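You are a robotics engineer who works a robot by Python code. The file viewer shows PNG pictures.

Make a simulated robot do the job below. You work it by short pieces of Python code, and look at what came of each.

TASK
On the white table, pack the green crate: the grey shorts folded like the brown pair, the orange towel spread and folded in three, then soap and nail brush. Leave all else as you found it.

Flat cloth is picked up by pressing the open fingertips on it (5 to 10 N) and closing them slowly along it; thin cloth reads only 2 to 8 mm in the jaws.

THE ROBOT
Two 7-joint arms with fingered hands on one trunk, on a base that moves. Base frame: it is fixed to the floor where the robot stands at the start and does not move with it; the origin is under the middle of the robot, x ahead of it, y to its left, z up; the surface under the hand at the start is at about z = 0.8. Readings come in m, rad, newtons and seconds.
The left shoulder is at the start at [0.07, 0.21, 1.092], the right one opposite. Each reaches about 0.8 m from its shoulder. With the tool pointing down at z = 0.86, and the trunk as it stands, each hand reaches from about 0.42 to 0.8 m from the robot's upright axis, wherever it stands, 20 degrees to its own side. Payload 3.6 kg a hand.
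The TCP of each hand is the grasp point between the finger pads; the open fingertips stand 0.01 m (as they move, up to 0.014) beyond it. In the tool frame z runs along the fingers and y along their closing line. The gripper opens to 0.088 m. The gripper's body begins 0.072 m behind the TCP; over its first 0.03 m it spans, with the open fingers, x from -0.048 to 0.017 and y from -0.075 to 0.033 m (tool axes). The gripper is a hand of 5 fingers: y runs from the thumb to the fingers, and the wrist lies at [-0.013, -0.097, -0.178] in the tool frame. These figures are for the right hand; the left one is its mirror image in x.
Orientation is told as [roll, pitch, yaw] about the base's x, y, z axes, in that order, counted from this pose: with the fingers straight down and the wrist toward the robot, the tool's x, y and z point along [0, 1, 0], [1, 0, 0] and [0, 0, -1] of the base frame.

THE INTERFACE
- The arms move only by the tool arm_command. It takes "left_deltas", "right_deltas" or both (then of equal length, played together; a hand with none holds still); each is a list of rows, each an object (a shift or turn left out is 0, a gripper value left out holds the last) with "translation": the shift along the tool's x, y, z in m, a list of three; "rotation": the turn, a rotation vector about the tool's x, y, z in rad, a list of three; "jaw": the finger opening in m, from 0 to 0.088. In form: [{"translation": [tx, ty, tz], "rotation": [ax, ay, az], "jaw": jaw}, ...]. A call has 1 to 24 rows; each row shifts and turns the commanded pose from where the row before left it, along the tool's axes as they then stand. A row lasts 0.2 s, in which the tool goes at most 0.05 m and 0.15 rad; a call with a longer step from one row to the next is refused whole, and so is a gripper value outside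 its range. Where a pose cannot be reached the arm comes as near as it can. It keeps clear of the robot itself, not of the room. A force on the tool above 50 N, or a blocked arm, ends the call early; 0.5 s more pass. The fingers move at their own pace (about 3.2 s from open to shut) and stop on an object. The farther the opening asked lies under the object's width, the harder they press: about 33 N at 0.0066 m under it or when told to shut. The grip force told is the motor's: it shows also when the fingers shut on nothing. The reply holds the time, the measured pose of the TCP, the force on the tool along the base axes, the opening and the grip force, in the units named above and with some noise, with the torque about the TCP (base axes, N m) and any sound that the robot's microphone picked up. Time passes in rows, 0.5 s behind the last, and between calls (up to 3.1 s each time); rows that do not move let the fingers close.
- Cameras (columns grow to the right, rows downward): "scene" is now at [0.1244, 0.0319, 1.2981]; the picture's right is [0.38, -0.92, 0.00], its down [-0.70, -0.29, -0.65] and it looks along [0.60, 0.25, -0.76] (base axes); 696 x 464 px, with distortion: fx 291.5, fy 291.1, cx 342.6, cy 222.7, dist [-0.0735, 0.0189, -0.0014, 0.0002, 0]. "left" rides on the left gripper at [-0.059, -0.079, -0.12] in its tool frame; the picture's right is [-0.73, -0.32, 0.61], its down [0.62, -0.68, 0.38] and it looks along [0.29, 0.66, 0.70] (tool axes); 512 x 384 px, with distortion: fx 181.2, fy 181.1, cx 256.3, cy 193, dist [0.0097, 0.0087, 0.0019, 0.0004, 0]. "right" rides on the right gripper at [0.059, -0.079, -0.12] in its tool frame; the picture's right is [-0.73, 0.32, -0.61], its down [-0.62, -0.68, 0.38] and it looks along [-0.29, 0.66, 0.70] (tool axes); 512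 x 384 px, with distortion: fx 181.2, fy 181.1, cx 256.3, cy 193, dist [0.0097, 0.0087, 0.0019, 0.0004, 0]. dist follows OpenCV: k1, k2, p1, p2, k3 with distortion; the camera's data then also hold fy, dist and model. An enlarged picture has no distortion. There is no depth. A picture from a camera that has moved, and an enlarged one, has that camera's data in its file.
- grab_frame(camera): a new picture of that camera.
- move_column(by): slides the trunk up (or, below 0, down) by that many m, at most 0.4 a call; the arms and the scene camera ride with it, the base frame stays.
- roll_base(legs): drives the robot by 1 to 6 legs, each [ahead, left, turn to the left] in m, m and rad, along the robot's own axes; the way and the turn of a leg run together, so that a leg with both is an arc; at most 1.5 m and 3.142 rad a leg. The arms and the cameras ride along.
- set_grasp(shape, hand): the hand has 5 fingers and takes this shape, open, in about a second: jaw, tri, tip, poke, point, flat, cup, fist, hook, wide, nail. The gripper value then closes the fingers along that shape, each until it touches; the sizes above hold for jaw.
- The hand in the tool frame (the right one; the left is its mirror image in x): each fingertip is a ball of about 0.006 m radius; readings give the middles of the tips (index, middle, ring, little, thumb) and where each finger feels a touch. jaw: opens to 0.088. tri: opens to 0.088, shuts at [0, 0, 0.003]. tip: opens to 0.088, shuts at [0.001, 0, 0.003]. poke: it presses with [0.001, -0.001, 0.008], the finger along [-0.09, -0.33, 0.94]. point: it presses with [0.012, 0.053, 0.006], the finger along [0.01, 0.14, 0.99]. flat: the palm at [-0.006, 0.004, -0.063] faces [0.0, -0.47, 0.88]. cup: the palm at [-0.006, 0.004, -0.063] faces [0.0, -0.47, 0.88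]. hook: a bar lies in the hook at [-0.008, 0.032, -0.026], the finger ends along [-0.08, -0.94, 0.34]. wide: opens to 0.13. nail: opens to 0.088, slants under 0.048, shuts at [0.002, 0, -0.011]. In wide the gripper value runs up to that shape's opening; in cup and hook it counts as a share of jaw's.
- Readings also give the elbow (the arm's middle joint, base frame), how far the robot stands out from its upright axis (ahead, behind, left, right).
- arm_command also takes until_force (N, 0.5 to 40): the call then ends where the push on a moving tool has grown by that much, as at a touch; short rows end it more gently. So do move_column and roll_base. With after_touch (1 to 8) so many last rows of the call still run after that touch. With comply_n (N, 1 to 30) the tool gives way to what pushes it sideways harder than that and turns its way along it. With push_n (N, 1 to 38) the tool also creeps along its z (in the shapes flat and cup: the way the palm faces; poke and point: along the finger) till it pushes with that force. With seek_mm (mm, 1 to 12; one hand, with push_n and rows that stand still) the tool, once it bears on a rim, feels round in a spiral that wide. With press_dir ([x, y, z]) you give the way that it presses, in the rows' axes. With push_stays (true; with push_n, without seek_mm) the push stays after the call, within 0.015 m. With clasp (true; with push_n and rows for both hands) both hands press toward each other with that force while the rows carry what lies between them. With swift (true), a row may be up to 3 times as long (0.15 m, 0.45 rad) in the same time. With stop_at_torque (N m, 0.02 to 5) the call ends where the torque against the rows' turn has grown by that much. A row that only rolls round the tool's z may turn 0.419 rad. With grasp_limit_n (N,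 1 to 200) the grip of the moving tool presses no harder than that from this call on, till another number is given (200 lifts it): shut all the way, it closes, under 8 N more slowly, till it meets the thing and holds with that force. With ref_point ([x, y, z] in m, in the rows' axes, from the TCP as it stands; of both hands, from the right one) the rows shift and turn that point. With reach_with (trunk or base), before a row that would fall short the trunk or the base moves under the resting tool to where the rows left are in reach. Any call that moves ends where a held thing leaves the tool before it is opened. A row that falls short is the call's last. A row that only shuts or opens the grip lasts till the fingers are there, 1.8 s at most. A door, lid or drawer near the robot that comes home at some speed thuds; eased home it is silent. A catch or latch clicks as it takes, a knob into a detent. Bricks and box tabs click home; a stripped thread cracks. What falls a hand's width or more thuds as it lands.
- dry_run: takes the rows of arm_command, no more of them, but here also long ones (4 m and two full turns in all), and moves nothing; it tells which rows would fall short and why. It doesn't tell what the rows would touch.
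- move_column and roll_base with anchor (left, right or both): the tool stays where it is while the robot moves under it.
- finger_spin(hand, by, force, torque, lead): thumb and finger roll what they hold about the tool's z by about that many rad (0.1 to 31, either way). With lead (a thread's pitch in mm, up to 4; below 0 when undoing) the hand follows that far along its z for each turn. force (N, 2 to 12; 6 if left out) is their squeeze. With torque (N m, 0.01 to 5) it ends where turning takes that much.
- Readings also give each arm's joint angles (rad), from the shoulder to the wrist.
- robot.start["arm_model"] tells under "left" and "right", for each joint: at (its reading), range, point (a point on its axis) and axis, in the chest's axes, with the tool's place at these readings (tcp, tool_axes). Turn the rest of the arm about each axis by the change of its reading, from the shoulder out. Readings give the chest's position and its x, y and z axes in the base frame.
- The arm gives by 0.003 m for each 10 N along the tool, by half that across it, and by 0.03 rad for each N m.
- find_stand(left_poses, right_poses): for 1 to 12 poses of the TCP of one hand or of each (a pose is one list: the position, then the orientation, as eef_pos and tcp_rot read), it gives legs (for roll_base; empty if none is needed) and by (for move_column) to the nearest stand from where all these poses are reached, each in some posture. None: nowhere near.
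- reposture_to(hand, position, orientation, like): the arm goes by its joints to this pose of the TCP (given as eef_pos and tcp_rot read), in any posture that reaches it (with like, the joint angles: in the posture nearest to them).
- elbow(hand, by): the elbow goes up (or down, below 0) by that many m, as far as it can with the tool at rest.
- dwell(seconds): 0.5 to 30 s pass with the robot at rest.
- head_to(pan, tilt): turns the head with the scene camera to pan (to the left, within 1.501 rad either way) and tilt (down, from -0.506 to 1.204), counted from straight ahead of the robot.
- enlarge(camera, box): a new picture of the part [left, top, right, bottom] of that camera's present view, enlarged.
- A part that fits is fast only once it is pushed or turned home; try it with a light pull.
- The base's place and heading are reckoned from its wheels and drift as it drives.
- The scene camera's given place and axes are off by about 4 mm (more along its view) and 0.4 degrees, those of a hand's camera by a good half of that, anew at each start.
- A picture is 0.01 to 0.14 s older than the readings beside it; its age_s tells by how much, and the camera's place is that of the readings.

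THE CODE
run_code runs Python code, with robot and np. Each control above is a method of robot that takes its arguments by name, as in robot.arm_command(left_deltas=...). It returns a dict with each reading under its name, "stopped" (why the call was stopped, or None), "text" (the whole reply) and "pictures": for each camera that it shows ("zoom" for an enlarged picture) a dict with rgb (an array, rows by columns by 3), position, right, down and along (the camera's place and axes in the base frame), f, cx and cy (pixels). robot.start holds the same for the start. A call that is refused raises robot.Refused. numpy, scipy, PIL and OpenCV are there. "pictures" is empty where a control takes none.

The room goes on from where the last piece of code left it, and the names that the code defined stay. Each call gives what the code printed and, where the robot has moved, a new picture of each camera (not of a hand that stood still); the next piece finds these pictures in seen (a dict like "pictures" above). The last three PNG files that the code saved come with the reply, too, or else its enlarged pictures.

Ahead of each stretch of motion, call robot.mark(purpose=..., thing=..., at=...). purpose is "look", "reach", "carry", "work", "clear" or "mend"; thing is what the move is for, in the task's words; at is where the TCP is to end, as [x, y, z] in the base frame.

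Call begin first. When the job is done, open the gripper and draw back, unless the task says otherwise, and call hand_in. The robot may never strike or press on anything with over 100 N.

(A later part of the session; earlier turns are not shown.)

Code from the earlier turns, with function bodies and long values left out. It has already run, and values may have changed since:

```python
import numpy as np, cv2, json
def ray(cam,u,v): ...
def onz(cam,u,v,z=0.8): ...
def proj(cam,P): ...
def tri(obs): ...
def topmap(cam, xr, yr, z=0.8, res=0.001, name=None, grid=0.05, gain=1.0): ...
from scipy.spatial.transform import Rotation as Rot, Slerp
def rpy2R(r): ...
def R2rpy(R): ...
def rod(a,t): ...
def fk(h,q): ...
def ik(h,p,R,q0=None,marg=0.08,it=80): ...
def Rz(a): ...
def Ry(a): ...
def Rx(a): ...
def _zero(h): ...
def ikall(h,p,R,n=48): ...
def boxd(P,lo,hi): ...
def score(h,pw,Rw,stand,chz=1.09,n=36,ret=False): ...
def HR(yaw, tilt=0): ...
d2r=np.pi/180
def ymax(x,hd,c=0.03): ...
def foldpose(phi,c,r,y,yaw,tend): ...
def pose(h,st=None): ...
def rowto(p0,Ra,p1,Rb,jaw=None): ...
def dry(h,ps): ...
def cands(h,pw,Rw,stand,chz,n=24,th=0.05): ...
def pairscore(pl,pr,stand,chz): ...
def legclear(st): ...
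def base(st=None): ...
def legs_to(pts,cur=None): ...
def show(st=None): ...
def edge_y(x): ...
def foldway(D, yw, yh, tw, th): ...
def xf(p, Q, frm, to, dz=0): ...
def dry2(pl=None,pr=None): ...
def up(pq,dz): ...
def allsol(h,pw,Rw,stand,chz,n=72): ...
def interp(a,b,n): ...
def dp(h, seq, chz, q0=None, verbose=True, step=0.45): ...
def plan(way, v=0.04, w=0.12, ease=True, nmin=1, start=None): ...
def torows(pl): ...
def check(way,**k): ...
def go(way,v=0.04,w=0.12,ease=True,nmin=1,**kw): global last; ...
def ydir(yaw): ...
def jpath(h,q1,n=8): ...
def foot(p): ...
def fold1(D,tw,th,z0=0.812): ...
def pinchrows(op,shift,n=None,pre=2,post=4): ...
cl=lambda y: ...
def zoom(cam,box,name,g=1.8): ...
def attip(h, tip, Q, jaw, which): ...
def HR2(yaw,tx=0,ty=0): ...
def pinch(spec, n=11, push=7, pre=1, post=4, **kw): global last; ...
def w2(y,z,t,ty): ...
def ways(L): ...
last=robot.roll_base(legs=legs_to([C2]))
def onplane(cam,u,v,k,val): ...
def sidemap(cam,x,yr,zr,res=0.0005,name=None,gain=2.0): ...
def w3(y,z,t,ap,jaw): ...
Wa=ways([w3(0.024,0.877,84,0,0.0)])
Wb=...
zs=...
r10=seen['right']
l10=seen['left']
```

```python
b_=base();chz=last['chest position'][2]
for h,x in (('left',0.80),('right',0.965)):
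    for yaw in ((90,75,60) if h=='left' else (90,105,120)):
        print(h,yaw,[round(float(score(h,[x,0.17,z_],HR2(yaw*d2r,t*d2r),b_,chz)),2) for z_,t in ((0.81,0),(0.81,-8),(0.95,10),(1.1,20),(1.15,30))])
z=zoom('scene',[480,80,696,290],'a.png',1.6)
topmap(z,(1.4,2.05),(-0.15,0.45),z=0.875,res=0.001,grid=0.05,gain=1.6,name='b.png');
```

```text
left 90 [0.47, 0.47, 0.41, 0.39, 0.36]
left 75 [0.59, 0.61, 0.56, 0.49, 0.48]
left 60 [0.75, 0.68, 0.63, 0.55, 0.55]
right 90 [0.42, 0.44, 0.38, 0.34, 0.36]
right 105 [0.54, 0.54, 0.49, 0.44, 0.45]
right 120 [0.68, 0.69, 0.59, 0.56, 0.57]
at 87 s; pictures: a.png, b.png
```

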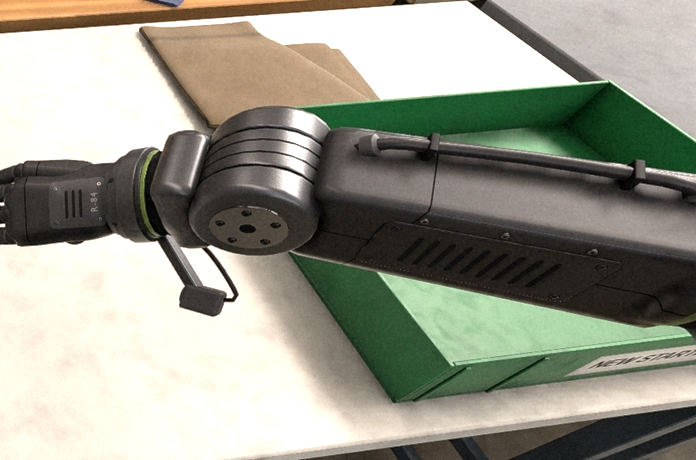

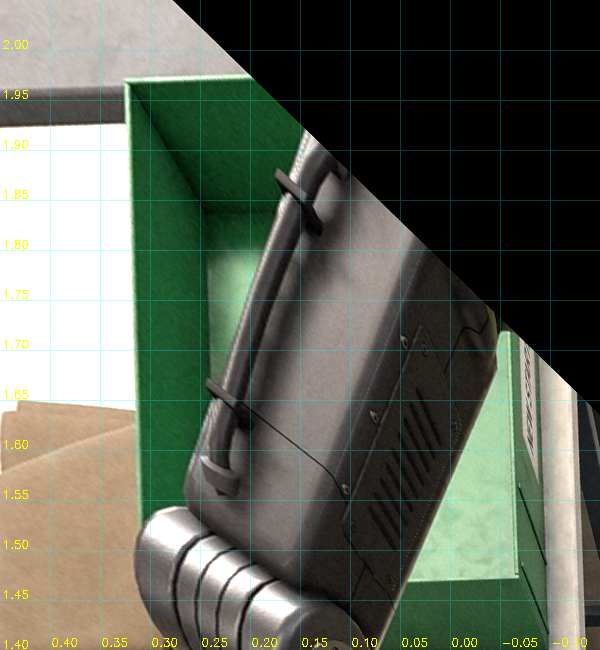

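```python
QB=HR2(172*d2r,8*d2r,0)
wR=[([0.975,0.115,0.91],HR2(175*d2r,18*d2r),0.06),([0.94,0.105,0.842],QB,0.06),([0.938,0.075,0.837],QB,0.06),([0.936,0.02,0.838],QB,0.06),([0.936,-0.04,0.846],QB,0.06),([0.96,-0.02,0.92],HR2(160*d2r,5*d2r),0.07)]
p0,Q0_=pose('left');tgt=(np.array([0.755,0.16,0.95]),HR2(80*d2r,0))
fr=[0.3,0.5,0.6,0.75,0.88,1.0];sl=Slerp([0,1],Rot.from_matrix([Q0_,tgt[1]]))
wL=[(p0+(tgt[0]-p0)*f,sl(f).as_matrix(),0.06+0.028*f) for f in fr]
if check({'left':wL,'right':wR},v=0.025):
    robot.mark(purpose='work',thing='brush the waistband of the grey shorts flat',at=wR[4][0])
    go({'left':wL[:2],'right':wR[:2]},v=0.035)
    go({'left':wL[2:],'right':wR[2:]},v=0.018,w=0.1);show()
    zs=zoom('scene',[190,150,450,350],'a.png',2.2)
```

```text
19 rows: every row is in reach
t 92.7 stopped None base [0.9246, -0.4165, 1.571] chest [0.9228, -0.4101, 1.1439]
  left [0.7559, 0.1604, 0.9501] [0.0, 0.004, 1.4] F [0.0, -0.4, 0.5] gap 0.0875 0.1 q [1.559, 0.855, -1.6, 1.843, 1.042, -1.115, 0.946]
  right [0.9607, -0.0199, 0.9203] [-0.078, -0.026, 2.796] F [0.5, -0.3, -0.9] gap 0.0715 0.1 q [1.52, 0.834, -1.693, 2.297, 1.148, -0.848, 0.342]
  > left joints allow a turn about the tool's z of: [1.745, -1.571]
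  > right joints allow a turn about the tool's z of: [2.618, -3.142]
at 93 s; pictures: scene, right, left, a.png
```

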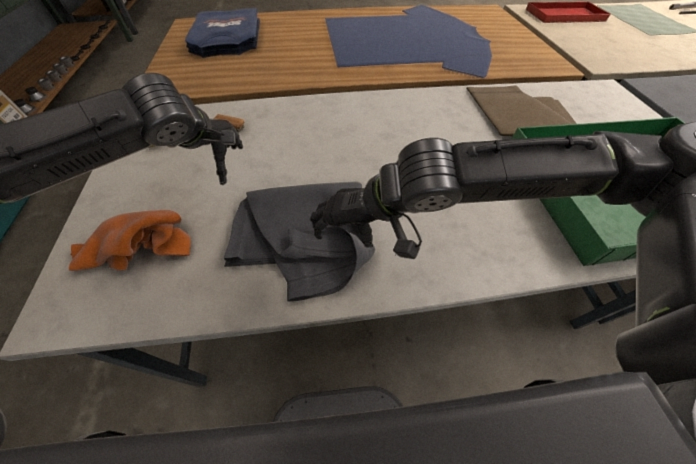

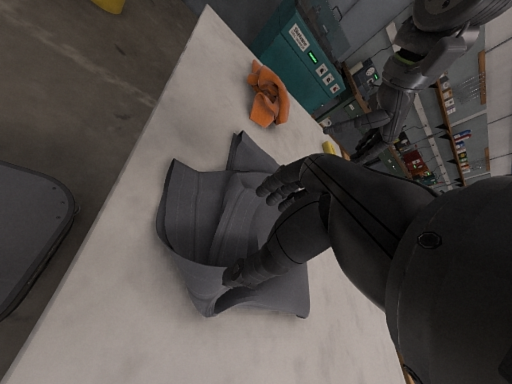

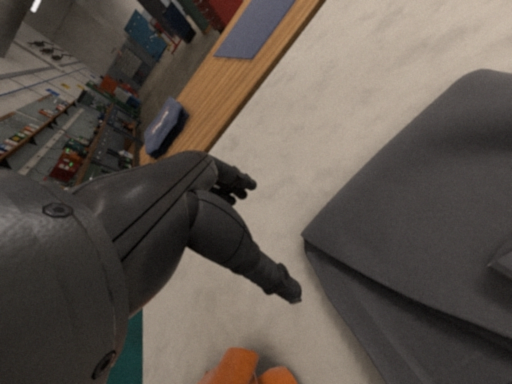

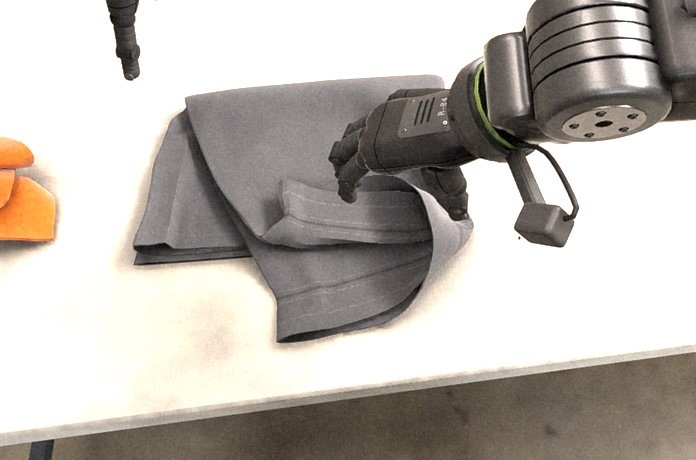

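```python
r11=seen['right'];l11=seen['left']
zr=zoom('right',[140,120,330,330],'b.png',2.2);zl=zoom('left',[400,170,512,330],'c.png',2.6)
topmap(zs,(0.66,1.08),(-0.14,0.26),z=0.82,res=0.001,grid=0.05,gain=2.2,name='a.png')
print('flap corner',tri([(zs,283,180),(l11,489,264)]))
print('waist corner',tri([(zs,278,342),(r11,174,159)]))
print('crease R',tri([(zs,470,228),(r11,206,317)]))
print('crease L',tri([(zs,266,243),(r11,233,172)]))
```

```text
flap corner (array([0.85345927, 0.06257222, 0.84137665]), [0.0001, 0.0001])
waist corner (array([ 0.84342633, -0.07556783,  0.79891294]), [0.0014, 0.0014])
crease R (array([1.03467053, 0.04439862, 0.75492207]), [0.0011, 0.0011])
crease L (array([0.83695267, 0.00625705, 0.82942467]), [0.002, 0.002])
at 93 s; pictures: b.png, c.png, a.png
```

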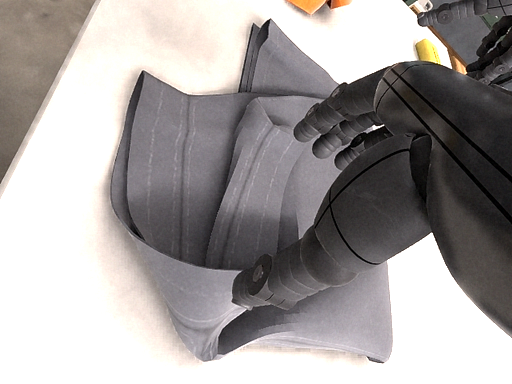

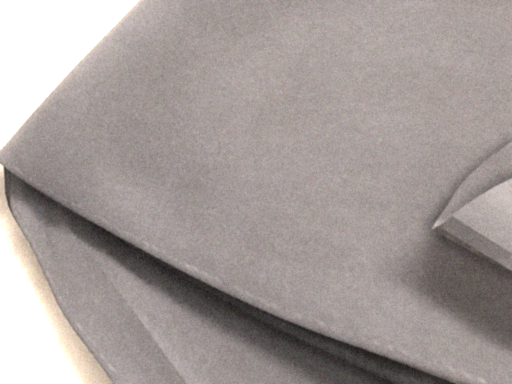

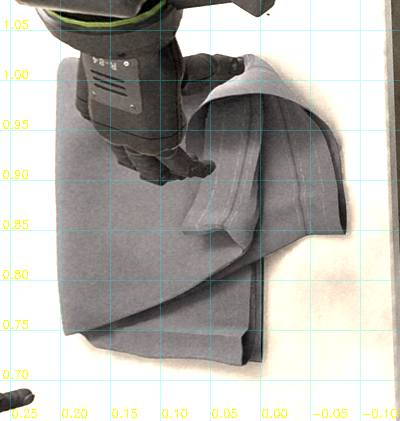

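```python
QB=HR2(172*d2r,8*d2r,-6*d2r)
wR=[([0.945,0.085,0.895],HR2(168*d2r,6*d2r,-3*d2r),0.088),([0.928,0.108,0.845],QB,0.088),([0.928,0.095,0.83],QB,0.088),([0.928,0.02,0.829],QB,0.088),([0.928,-0.055,0.83],QB,0.088),([0.95,-0.04,0.91],HR2(160*d2r,3*d2r),0.088)]
if check({'right':wR},v=0.025):
    robot.mark(purpose='mend',thing='brush the waistband of the grey shorts flat',at=wR[4][0])
    go({'right':wR[:3]},v=0.03)
    go({'right':wR[3:]},v=0.018,w=0.1);show()
    zs=zoom('scene',[190,150,450,350],'a.png',2.2)
```

```text
18 rows: every row is in reach
t 98.3 stopped None base [0.9246, -0.4165, 1.571] chest [0.9228, -0.4102, 1.1434]
  left [0.7557, 0.1602, 0.9505] [0.0, 0.004, 1.4] F [0.0, 0.1, 0.8] gap 0.0875 0.0 q [1.56, 0.855, -1.6, 1.843, 1.044, -1.117, 0.944]
  right [0.9502, -0.04, 0.9106] [-0.049, -0.016, 2.798] F [-0.4, 0.0, -1.0] gap 0.0855 0.1 q [1.459, 0.805, -1.665, 2.332, 1.098, -0.89, 0.407]
  > right joints allow a turn about the tool's z of: [2.443, -3.316]
at 98 s; pictures: scene, right, a.png
```

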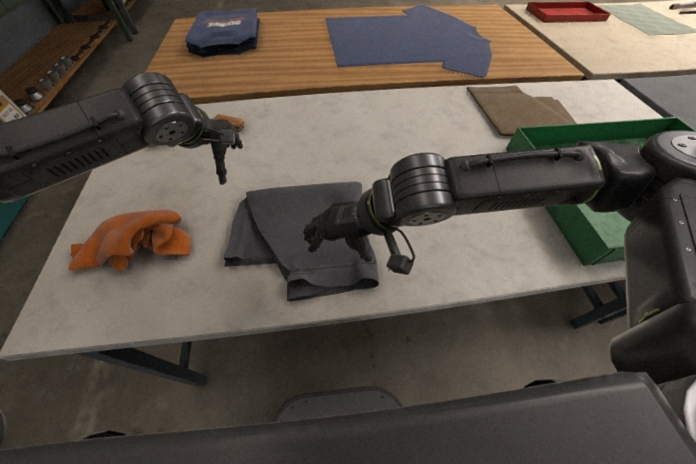

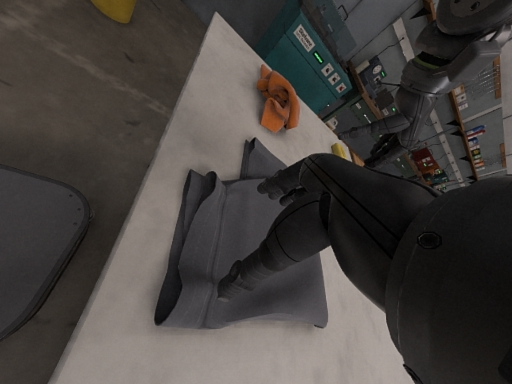

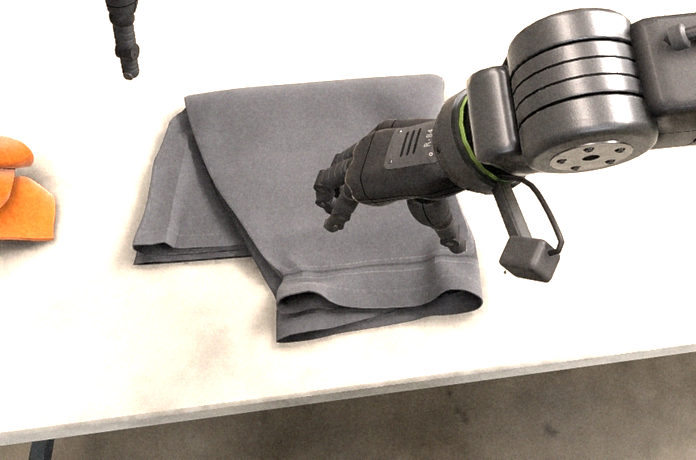

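```python
zr=zoom('right',[140,150,260,335],'b.png',2.6)
z2=zoom('scene',[275,240,390,315],'a.png',2.8)
topmap(zs,(0.66,1.08),(-0.14,0.26),z=0.815,res=0.001,grid=0.05,gain=2.2,name='c.png')
print(tri([(zs,443,80),(seen['right'],327,326)]),tri([(zs,186,99),(l11,303,236)]))
```

```text
(array([1.0235918 , 0.1821692 , 0.83200404]), [0.0026, 0.0026]) (array([0.75192477, 0.18644213, 0.82686339]), [0.0028, 0.0028])
at 98 s; pictures: b.png, a.png, c.png
```

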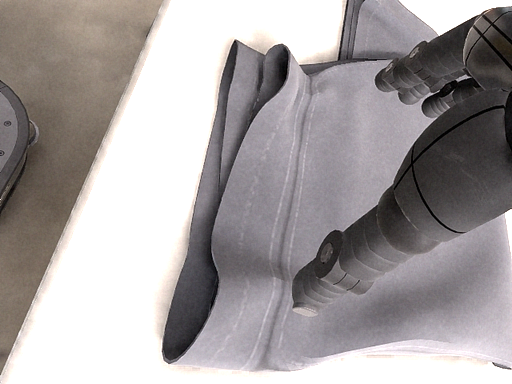

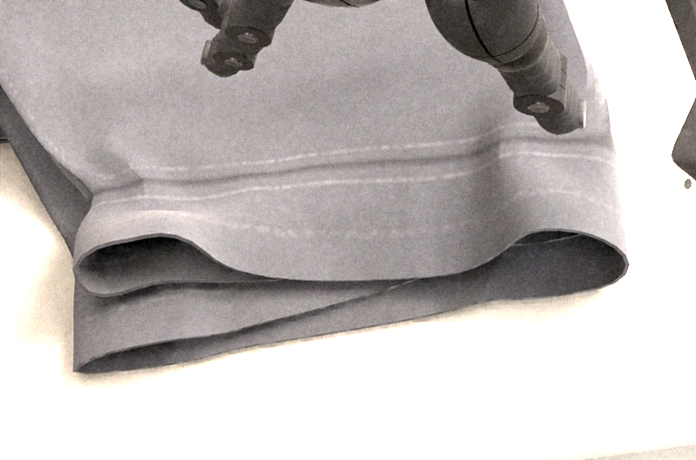

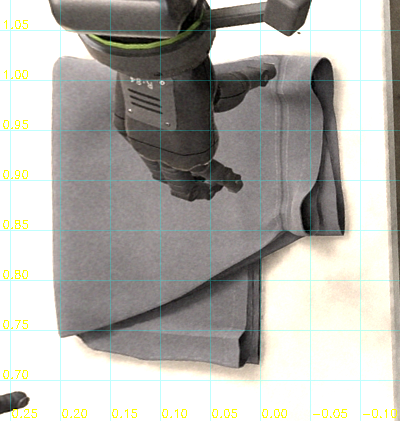

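```python
QL3=HR2(80*d2r,-7*d2r);QR3=HR2(100*d2r,-7*d2r)
gL=attip('left',[0.80,0.214,0.811],QL3,0.062,'f');gR=attip('right',[0.972,0.216,0.811],QR3,0.062,'f')
W_={'left':[(np.array([0.775,0.17,0.93]),QL3,0.075),(gL[0]+[0,0,0.06],QL3,0.062),gL],'right':[(np.array([0.985,0.10,0.93]),HR2(125*d2r,-3*d2r),0.075),(gR[0]+[0,0,0.06],QR3,0.062),gR]}
if check(W_,v=0.035):
    robot.mark(purpose='reach',thing='folded grey shorts',at=gR[0].tolist())
    go(W_,v=0.035);show()
    last=robot.arm_command(left_deltas=[{}]*9,right_deltas=[{}]*9,push_n=7);show()
```

```text
12 rows: every row is in reach
t 101.2 stopped None base [0.9246, -0.4165, 1.571] chest [0.9227, -0.4094, 1.1431]
  left [0.7932, 0.179, 0.8186] [-0.017, 0.115, 1.394] F [-0.2, -0.5, 1.3] gap 0.0614 0.2 q [1.363, 0.632, -1.696, 1.539, 0.972, -0.955, 0.958]
  right [0.9799, 0.1806, 0.8188] [0.017, 0.117, 1.742] F [-0.8, 0.6, 1.1] gap 0.0619 0.1 q [1.353, 0.443, -1.681, 1.457, 0.934, -1.026, 1.058]
  > left joints allow a turn about the tool's z of: [1.571, -1.571]
  > right joints allow a turn about the tool's z of: [1.396, -1.571]
t 103.7 stopped None base [0.9246, -0.4165, 1.571] chest [0.9229, -0.4109, 1.1432]
  left [0.7937, 0.1779, 0.8147] [-0.017, 0.108, 1.393] F [1.6, 0.7, 7.0] gap 0.0614 0.1 q [1.353, 0.63, -1.696, 1.538, 0.956, -0.944, 0.963]
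  right [0.9793, 0.1797, 0.8123] [0.017, 0.112, 1.744] F [-1.5, 0.5, 5.9] gap 0.0616 0.1 q [1.339, 0.438, -1.682, 1.447, 0.916, -1.014, 1.061]
  > left_mean force: [0.78, 0.41, 4.43]
  > left_touch: [-, [0.0099, 0.0375, 0.0105], -, -, -]
  > right_mean force: [-0.59, 0.3, 3.39]
  > right_touch: [-, [-0.0095, 0.0364, 0.0091], -, -, -]
  > left joints allow a turn about the tool's z of: [1.571, -1.571]
  > right joints allow a turn about the tool's z of: [1.396, -1.571]
at 104 s; pictures: scene, right, left
```

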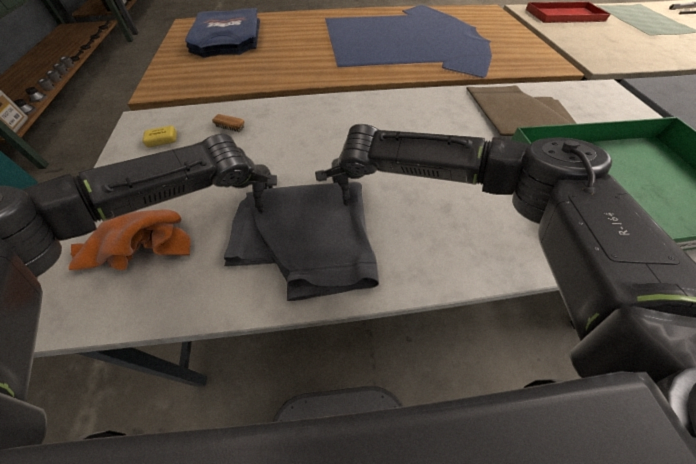

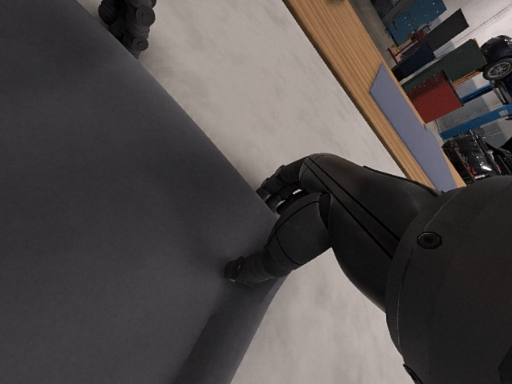

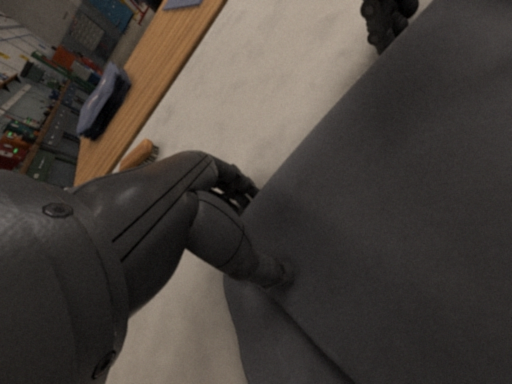

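```python
robot.mark(purpose='work',thing='pinch the folded grey shorts at the cross fold',at=[0.983,0.158,0.812])
pinch({'left':(-0.022,0.11,-0.0015),'right':(-0.022,0.11,-0.0015)},n=12)
pl_,pr_=pose('left')[0],pose('right')[0]
def w4(dy,z,t,dx=0): return {'left':(np.array([pl_[0]+dx,pl_[1]+dy,z]),HR2(80*d2r,t*d2r)),'right':(np.array([pr_[0]+dx,pr_[1]+dy,z]),HR2(100*d2r,t*d2r))}
robot.mark(purpose='carry',thing='folded grey shorts',at=[1.89,0.21,0.83])
go(ways([w4(-0.003,0.84,-10),w4(-0.02,0.91,-5)]),v=0.022);show()
```

```text
t 107.3 stopped None base [0.9246, -0.4165, 1.571] chest [0.9231, -0.4107, 1.1431]
  left [0.7905, 0.1567, 0.8147] [-0.024, 0.225, 1.389] F [1.4, 1.6, 7.2] gap 0.0139 32.6 q [1.365, 0.637, -1.691, 1.546, 1.086, -1.019, 0.894]
  right [0.9829, 0.1581, 0.812] [0.023, 0.223, 1.742] F [-0.5, 1.3, 6.5] gap 0.0124 32.6 q [1.342, 0.447, -1.669, 1.463, 1.031, -1.087, 1.007]
  > left_mean force: [1.4, 1.36, 7.42]
  > right_mean force: [-0.37, 1.73, 6.75]
  > left joints allow a turn about the tool's z of: [1.396, -1.396]
  > right joints allow a turn about the tool's z of: [1.396, -1.571]
left [[-0.0045, 0.0161, 0.003], [0.0088, 0.0146, 0.002], [0.0234, 0.0116, 0.0007], [0.0362, 0.0108, -0.0093], [-0.0036, -0.0045, -0.0008]]
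right [[0.0058, 0.0146, 0.0033], [-0.009, 0.0145, 0.003], [-0.0235, 0.0128, 0.0018], [-0.0361, 0.0115, -0.01], [0.004, -0.0049, -0.0001]]
t 109.1 stopped None base [0.9246, -0.4165, 1.571] chest [0.9227, -0.4094, 1.1438]
  left [0.79, 0.137, 0.9075] [-0.016, 0.085, 1.394] F [1.0, -0.1, -1.4] gap 0.0095 32.6 q [1.48, 0.778, -1.613, 1.857, 1.009, -1.152, 1.033]
  right [0.983, 0.1386, 0.9067] [0.01, 0.091, 1.751] F [-1.1, -0.5, -1.0] gap 0.0112 32.6 q [1.485, 0.567, -1.618, 1.775, 0.981, -1.223, 1.147]
  > left joints allow a turn about the tool's z of: [1.745, -1.571]
  > right joints allow a turn about the tool's z of: [1.571, -1.745]
at 109 s; pictures: scene, right, left
```

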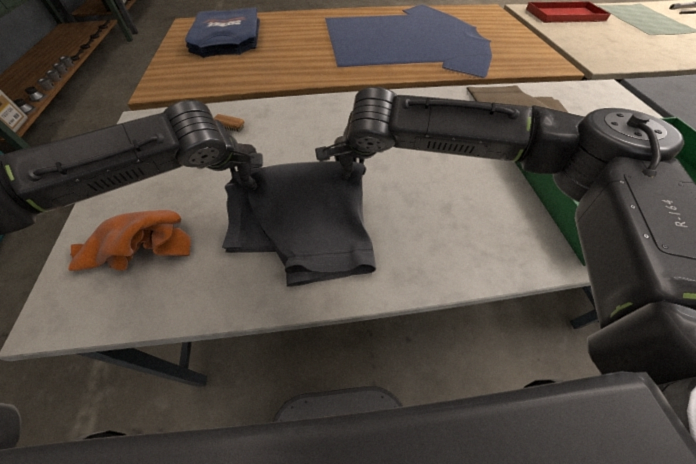

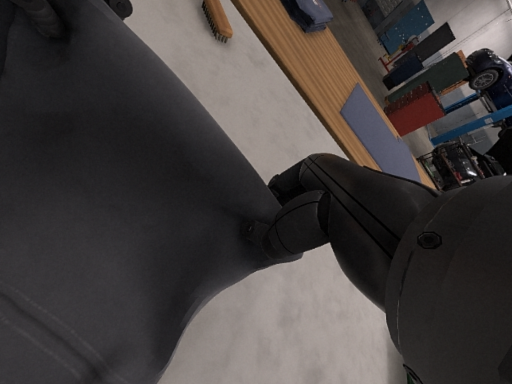

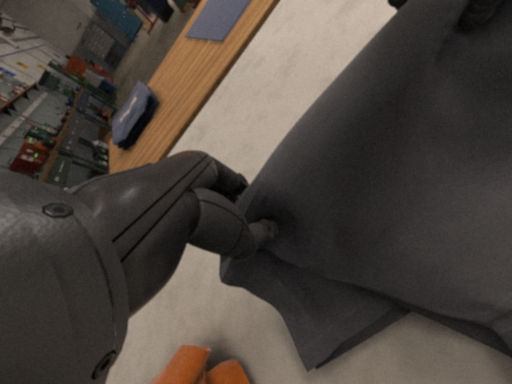

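```python
W_=ways([w4(-0.05,1.01,3),w4(-0.06,1.15,10)])
if check(W_,v=0.03):
    go(W_,v=0.03);show()
    zs=zoom('scene',[170,0,470,300],'a.png',2.2)
```

```text
10 rows: every row is in reach
t 112.0 stopped None base [0.9246, -0.4165, 1.571] chest [0.9227, -0.4101, 1.143]
  left [0.7915, 0.097, 1.1498] [0.03, -0.169, 1.4] F [0.1, 0.4, -0.7] gap 0.0077 33.1 q [2.258, 0.833, -1.806, 2.054, 1.37, -1.227, 1.114]
  right [0.9826, 0.0983, 1.1503] [-0.033, -0.171, 1.745] F [-0.5, 0.2, -2.3] gap 0.0099 32.9 q [2.281, 0.602, -1.829, 1.979, 1.377, -1.216, 1.269]
  > left joints allow a turn about the tool's z of: [1.745, -1.571]
  > right joints allow a turn about the tool's z of: [1.396, -1.92]
at 112 s; pictures: scene, right, left, a.png
```

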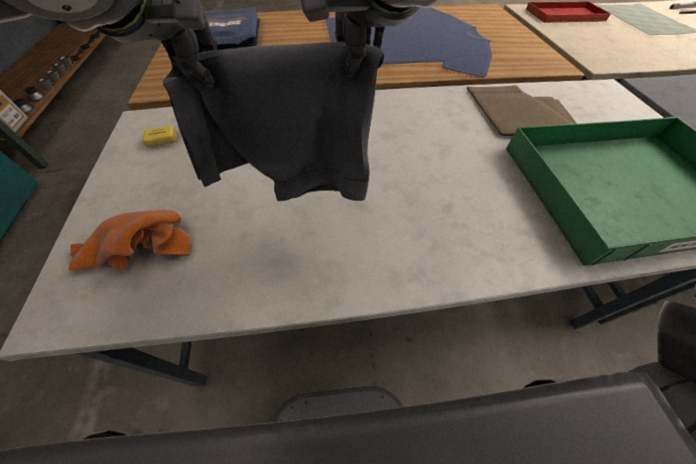

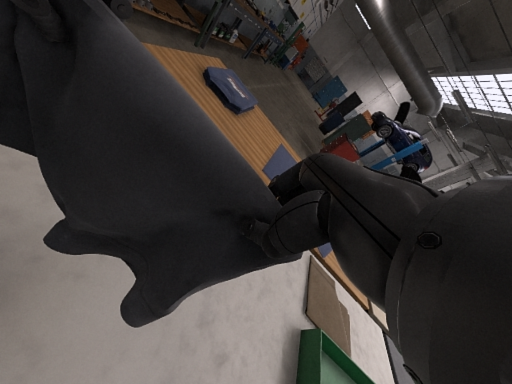

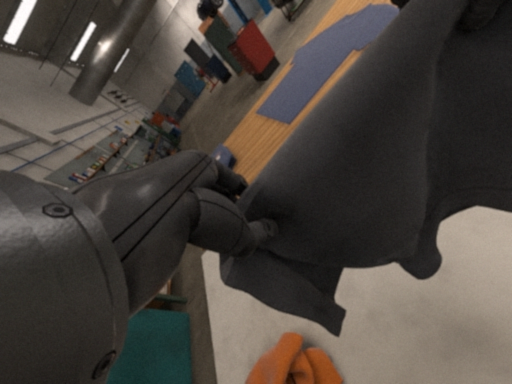

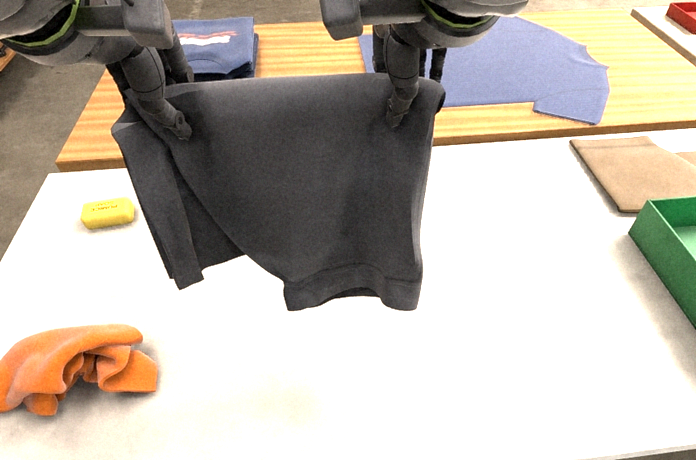

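```python
print('bottom',tri([(zs,405,309),(seen['right'],135,325)]),tri([(zs,291,309),(seen['right'],48,243)]))
pb=tri([(zs,405,309),(seen['right'],135,325)])[0]
if pb[2]>0.895:
    robot.mark(purpose='carry',thing='folded grey shorts',at=[1.89,0.12,1.15])
    last=robot.roll_base(legs=legs_to([(1.83,-0.40,91.5*d2r)]));show()
```

```text
bottom (array([0.99382391, 0.04470122, 0.94393879]), [0.0051, 0.0051]) (array([0.85450048, 0.05674037, 0.94266935]), [0.0044, 0.0044])
t 117.6 stopped None base [1.833, -0.4072, 1.574] chest [1.8313, -0.4031, 1.143]
  left [1.7001, 0.1038, 1.1501] [0.037, -0.167, 1.396] F [0.2, 1.0, -1.1] gap 0.0077 32.8 q [2.258, 0.831, -1.806, 2.053, 1.372, -1.23, 1.11]
  right [1.8911, 0.1053, 1.1501] [-0.033, -0.171, 1.745] F [-0.1, 0.0, -2.1] gap 0.0099 32.5 q [2.281, 0.602, -1.829, 1.979, 1.377, -1.216, 1.271]
at 118 s; pictures: scene, right, left
```

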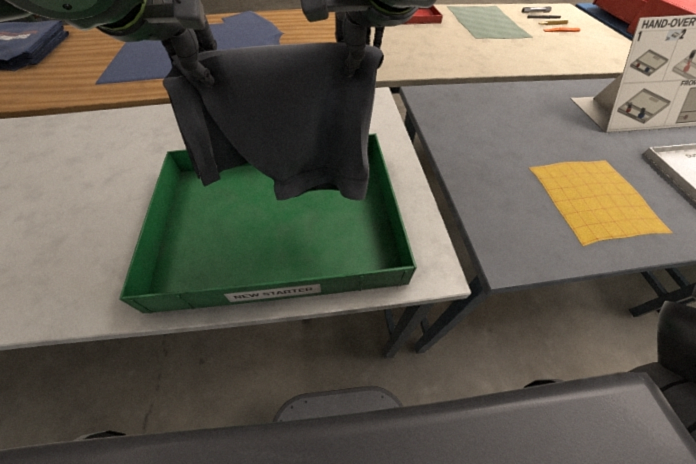

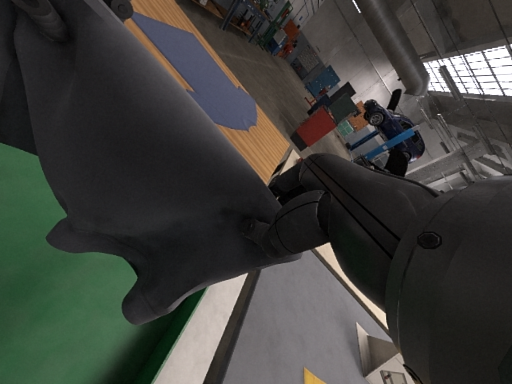

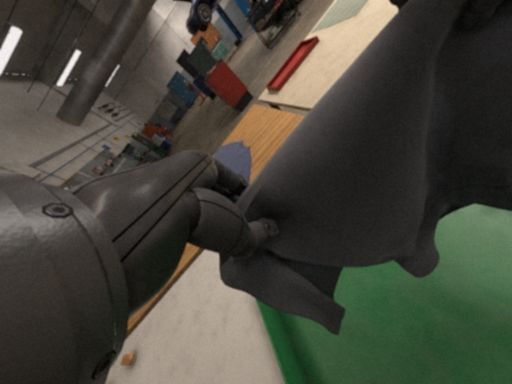

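```python
zc=zoom('scene',[100,110,440,335],'a.png',1.6)
topmap(zc,(1.4,2.05),(-0.15,0.42),z=0.875,res=0.001,grid=0.05,gain=1.6,name='b.png')
s12=seen['scene']
for z_ in (0.87,0.875,0.88):print(z_,[onz(s12,u,v,z_).round(3).tolist() for u,v in [(120,298),(416,267),(376,134),(167,151)]])
print([onz(s12,u,v,0.801).round(3).tolist() for u,v in [(143,313),(409,284)]])
```

```text
0.87 [[1.469, -0.069, 0.87], [1.994, -0.056, 0.87], [1.984, 0.323, 0.87], [1.457, 0.315, 0.87]]
0.875 [[1.473, -0.071, 0.875], [1.992, -0.059, 0.875], [1.982, 0.317, 0.875], [1.461, 0.309, 0.875]]
0.88 [[1.477, -0.073, 0.88], [1.99, -0.061, 0.88], [1.981, 0.311, 0.88], [1.465, 0.303, 0.88]]
[[1.472, -0.073, 0.801], [1.993, -0.059, 0.801]]
at 118 s; pictures: a.png, b.png
```

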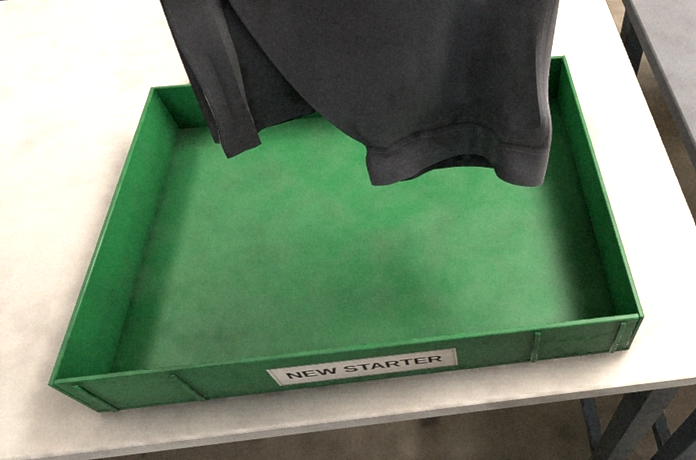

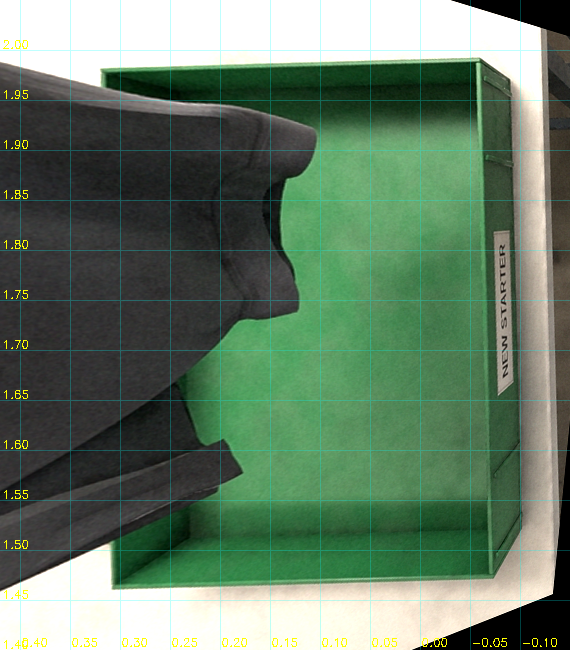

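```python
pl_,pr_=pose('left')[0],pose('right')[0]
def w5(y,z,t,yi=10):
    dx=0.026-(y-0.105)*0.024
    return {'left':(np.array([pl_[0]+dx,y-0.001,z]),HR2((90-yi)*d2r,t*d2r)),'right':(np.array([pr_[0]+dx,y+0.002,z]),HR2((90+yi)*d2r,t*d2r))}
W_=ways([w5(0.04,1.09,8,16),w5(0.02,1.035,5,18),w5(0.045,0.985,0,16),w5(0.078,0.95,-3,14),w5(0.15,0.893,-8,11),w5(0.205,0.85,-12,10),w5(0.232,0.83,-15,10)])
ok=check(W_,v=0.022)
```

```text
22 rows: every row is in reach
at 118 s; pictures: scene
```

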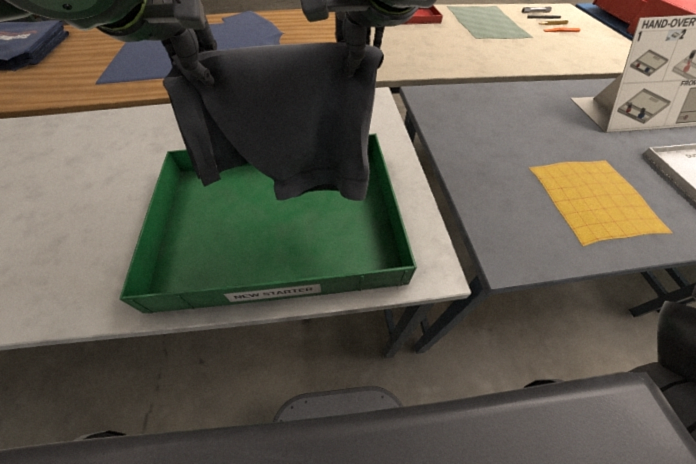

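```python
robot.mark(purpose='carry',thing='folded grey shorts into the crate',at=W_['right'][-1][0].tolist())
go({h:W_[h][:3] for h in W_},v=0.022);show()
zc=zoom('scene',[170,110,440,335],'a.png',2.0)
```

```text
t 121.7 stopped None base [1.8331, -0.4072, 1.574] chest [1.8312, -0.4032, 1.1432]
  left [1.7272, 0.0439, 0.9846] [0.002, 0.0, 1.292] F [0.0, -0.3, -0.6] gap 0.007 32.7 q [1.997, 0.827, -1.96, 2.307, 1.087, -1.115, 1.354]
  right [1.9177, 0.0469, 0.985] [-0.003, 0.0, 1.85] F [-0.3, -0.1, -0.8] gap 0.0094 33.3 q [2.037, 0.745, -1.998, 2.279, 1.098, -1.093, 1.412]
  > left joints allow a turn about the tool's z of: [2.443, -2.094]
  > right joints allow a turn about the tool's z of: [2.094, -2.443]
at 122 s; pictures: scene, right, left, a.png
```

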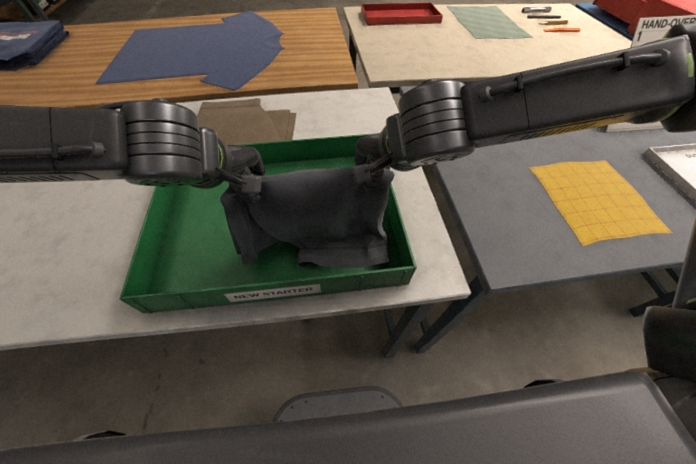

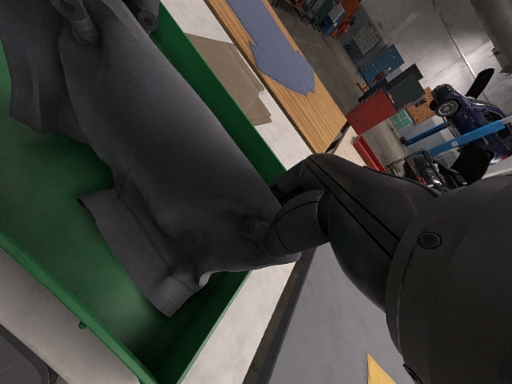

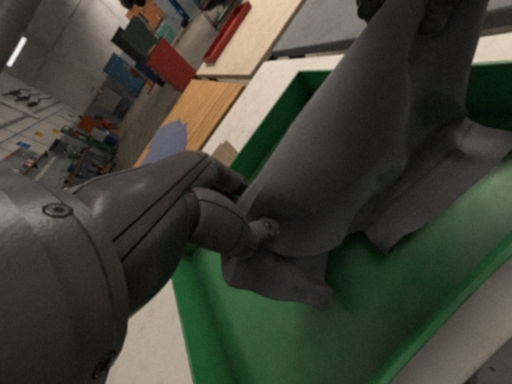

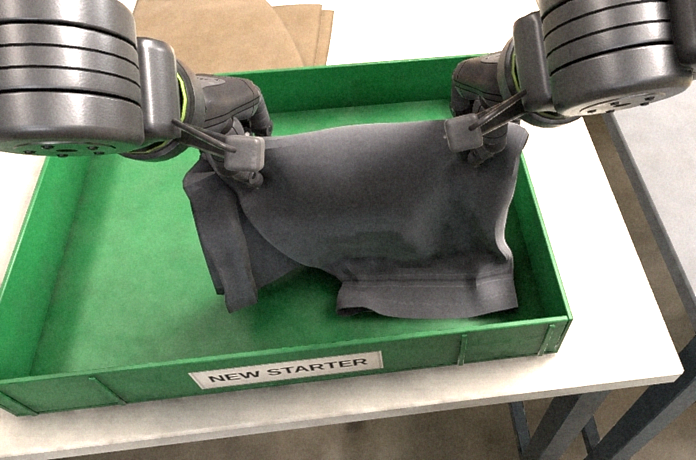

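```python
go({h:W_[h][3:] for h in W_},v=0.02);show()
zc=zoom('scene',[170,110,440,335],'a.png',2.0)
```

```text
t 126.7 stopped None base [1.8331, -0.4072, 1.574] chest [1.8312, -0.4024, 1.1424]
  left [1.7241, 0.2308, 0.8305] [-0.049, 0.256, 1.388] F [0.9, -1.1, 0.8] gap 0.0061 32.3 q [1.545, 0.377, -1.939, 1.126, 1.499, -0.873, 0.675]
  right [1.9136, 0.2345, 0.8304] [0.052, 0.255, 1.758] F [-0.4, -1.4, 1.3] gap 0.0088 32.4 q [1.555, 0.302, -1.972, 1.07, 1.539, -0.859, 0.688]
  > left joints allow a turn about the tool's z of: [0.873, -1.222]
  > right joints allow a turn about the tool's z of: [1.047, -0.873]
at 127 s; pictures: scene, right, left, a.png
```

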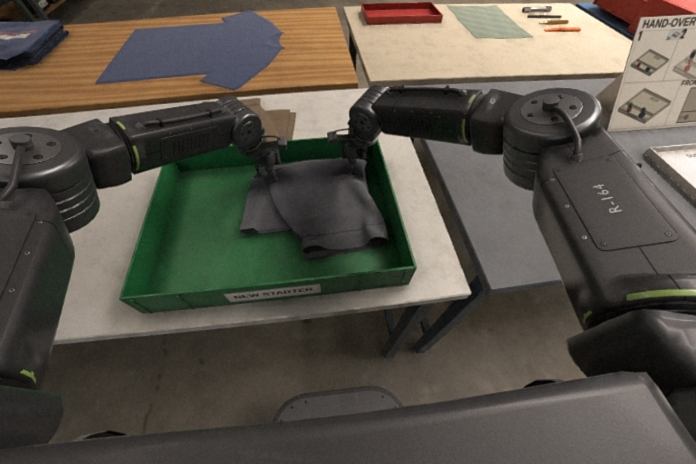

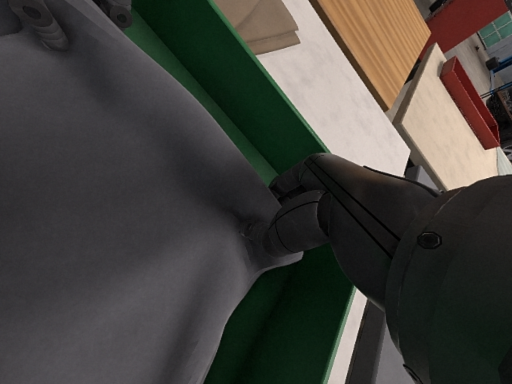

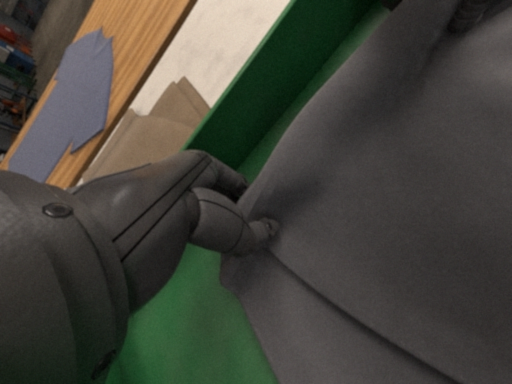

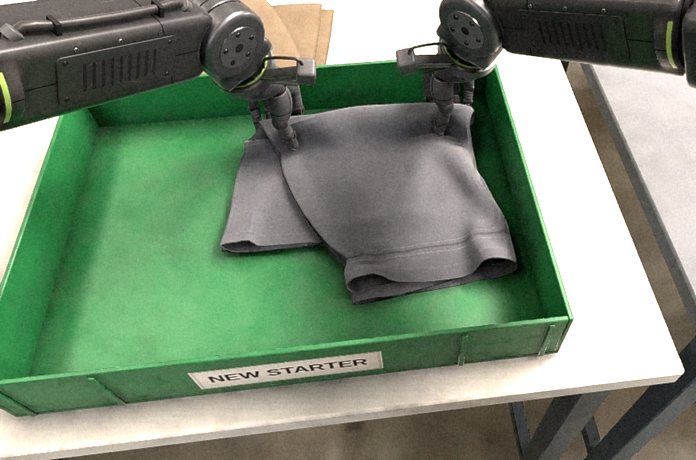

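```python
def wj(d,j): return {h:(d[h][0],d[h][1],j) for h in d}
robot.mark(purpose='clear',thing='folded grey shorts',at=[1.91,0.2,1.0])
go(ways([wj(w5(0.236,0.83,-10),0.052)]),nmin=7,ease=False)
Wc_=ways([wj(w5(0.244,0.855,-3),0.06),wj(w5(0.245,0.91,0),0.07),wj(w5(0.21,1.0,5),0.088)])
Wc_['left'][2]=(Wc_['left'][2][0]+[-0.08,-0.02,0],Wc_['left'][2][1],0.088);Wc_['right'][2]=(Wc_['right'][2][0]+[0.10,-0.02,0],Wc_['right'][2][1],0.088)
go(Wc_,v=0.028);show()
zc=zoom('scene',[200,120,430,300],'a.png',2.2)
topmap(zc,(1.45,2.02),(-0.1,0.35),z=0.82,res=0.001,grid=0.05,gain=2.0,name='b.png');
```

```text
t 131.5 stopped None base [1.8331, -0.4072, 1.574] chest [1.8312, -0.4025, 1.1431]
  left [1.6439, 0.1882, 1.0001] [0.017, -0.086, 1.396] F [0.4, 0.1, 0.2] gap 0.0808 0.1 q [1.979, 0.843, -2.019, 1.819, 1.182, -0.892, 0.99]
  right [2.0142, 0.1913, 1.0004] [-0.016, -0.084, 1.744] F [0.3, 0.0, 0.0] gap 0.0859 0.1 q [2.014, 0.812, -2.068, 1.805, 1.201, -0.864, 1.009]
  > left joints allow a turn about the tool's z of: [1.745, -1.571]
  > right joints allow a turn about the tool's z of: [1.571, -1.745]
at 132 s; pictures: scene, right, left, a.png, b.png
```

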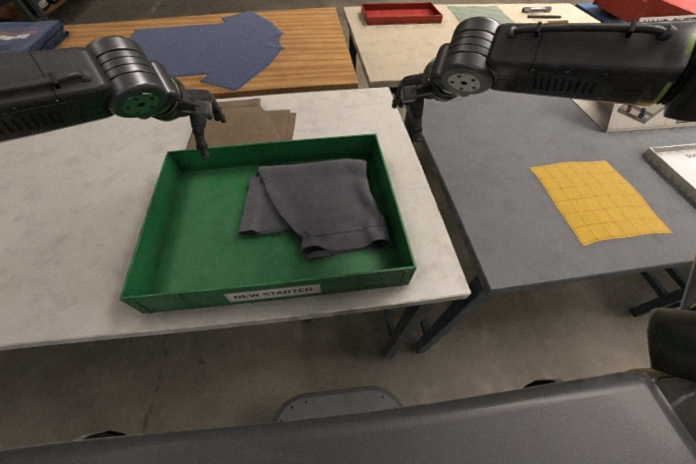

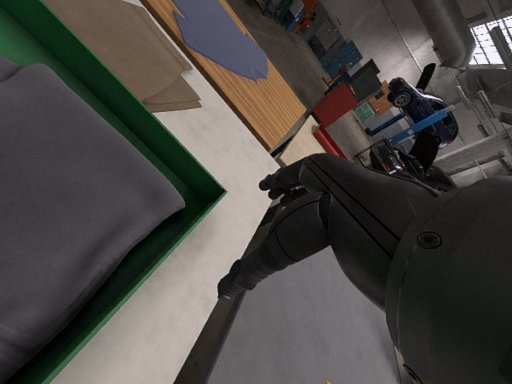

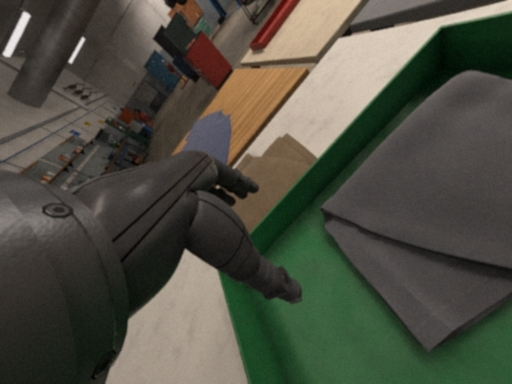

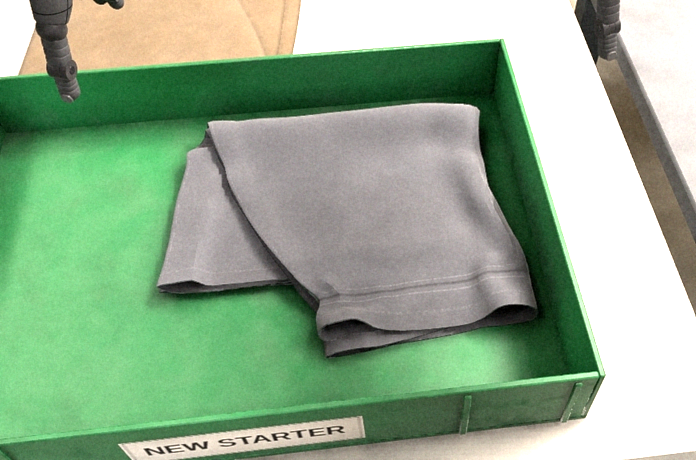

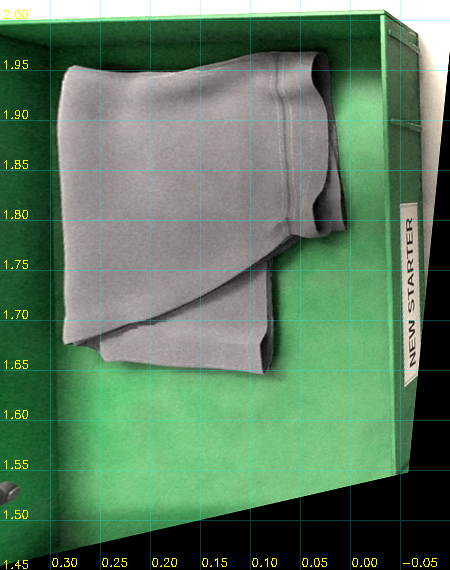

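```python
z2=zoom('scene',[295,215,395,275],'a.png',3.2)
z3=zoom('scene',[190,85,310,160],'b.png',1.5)
z4=zoom('right',[60,0,230,130],'c.png',1.8)
```

```text
at 134 s; pictures: a.png, b.png, c.png
```

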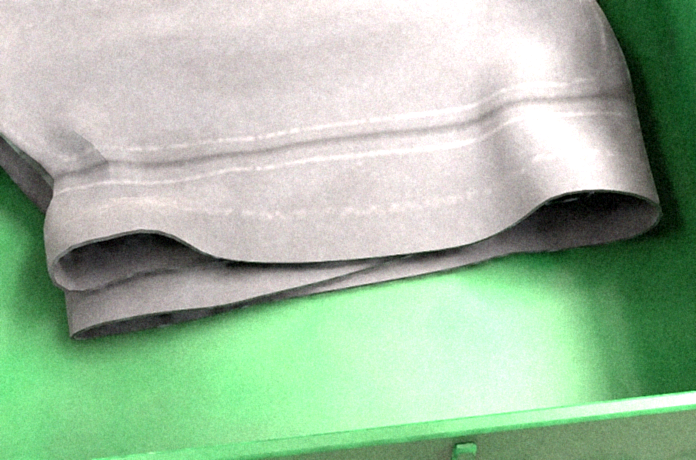

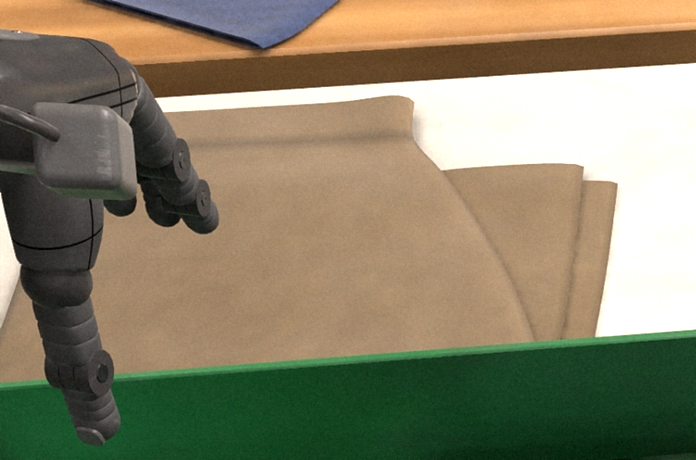

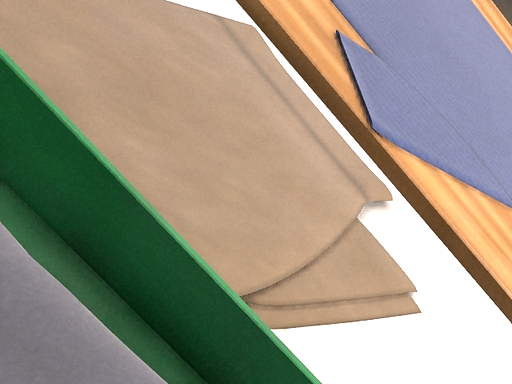

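```python
robot.mark(purpose='reach',thing='orange towel',at=[0.55,0.1,1.0])
last=robot.roll_base(legs=legs_to([(0.72,-0.46,92*d2r)]));show()
```

```text
t 140.3 stopped None base [0.719, -0.4499, 1.607] chest [0.7212, -0.4479, 1.1431]
  left [0.5137, 0.1359, 1.0006] [0.019, -0.085, 1.429] F [-0.1, 0.3, 0.0] gap 0.0808 0.0 q [1.979, 0.843, -2.019, 1.82, 1.18, -0.892, 0.99]
  right [0.8834, 0.1522, 1.0003] [-0.016, -0.084, 1.779] F [-0.4, 0.1, -0.4] gap 0.0859 0.0 q [2.012, 0.812, -2.068, 1.803, 1.201, -0.864, 1.007]
at 140 s; pictures: scene, right, left
```

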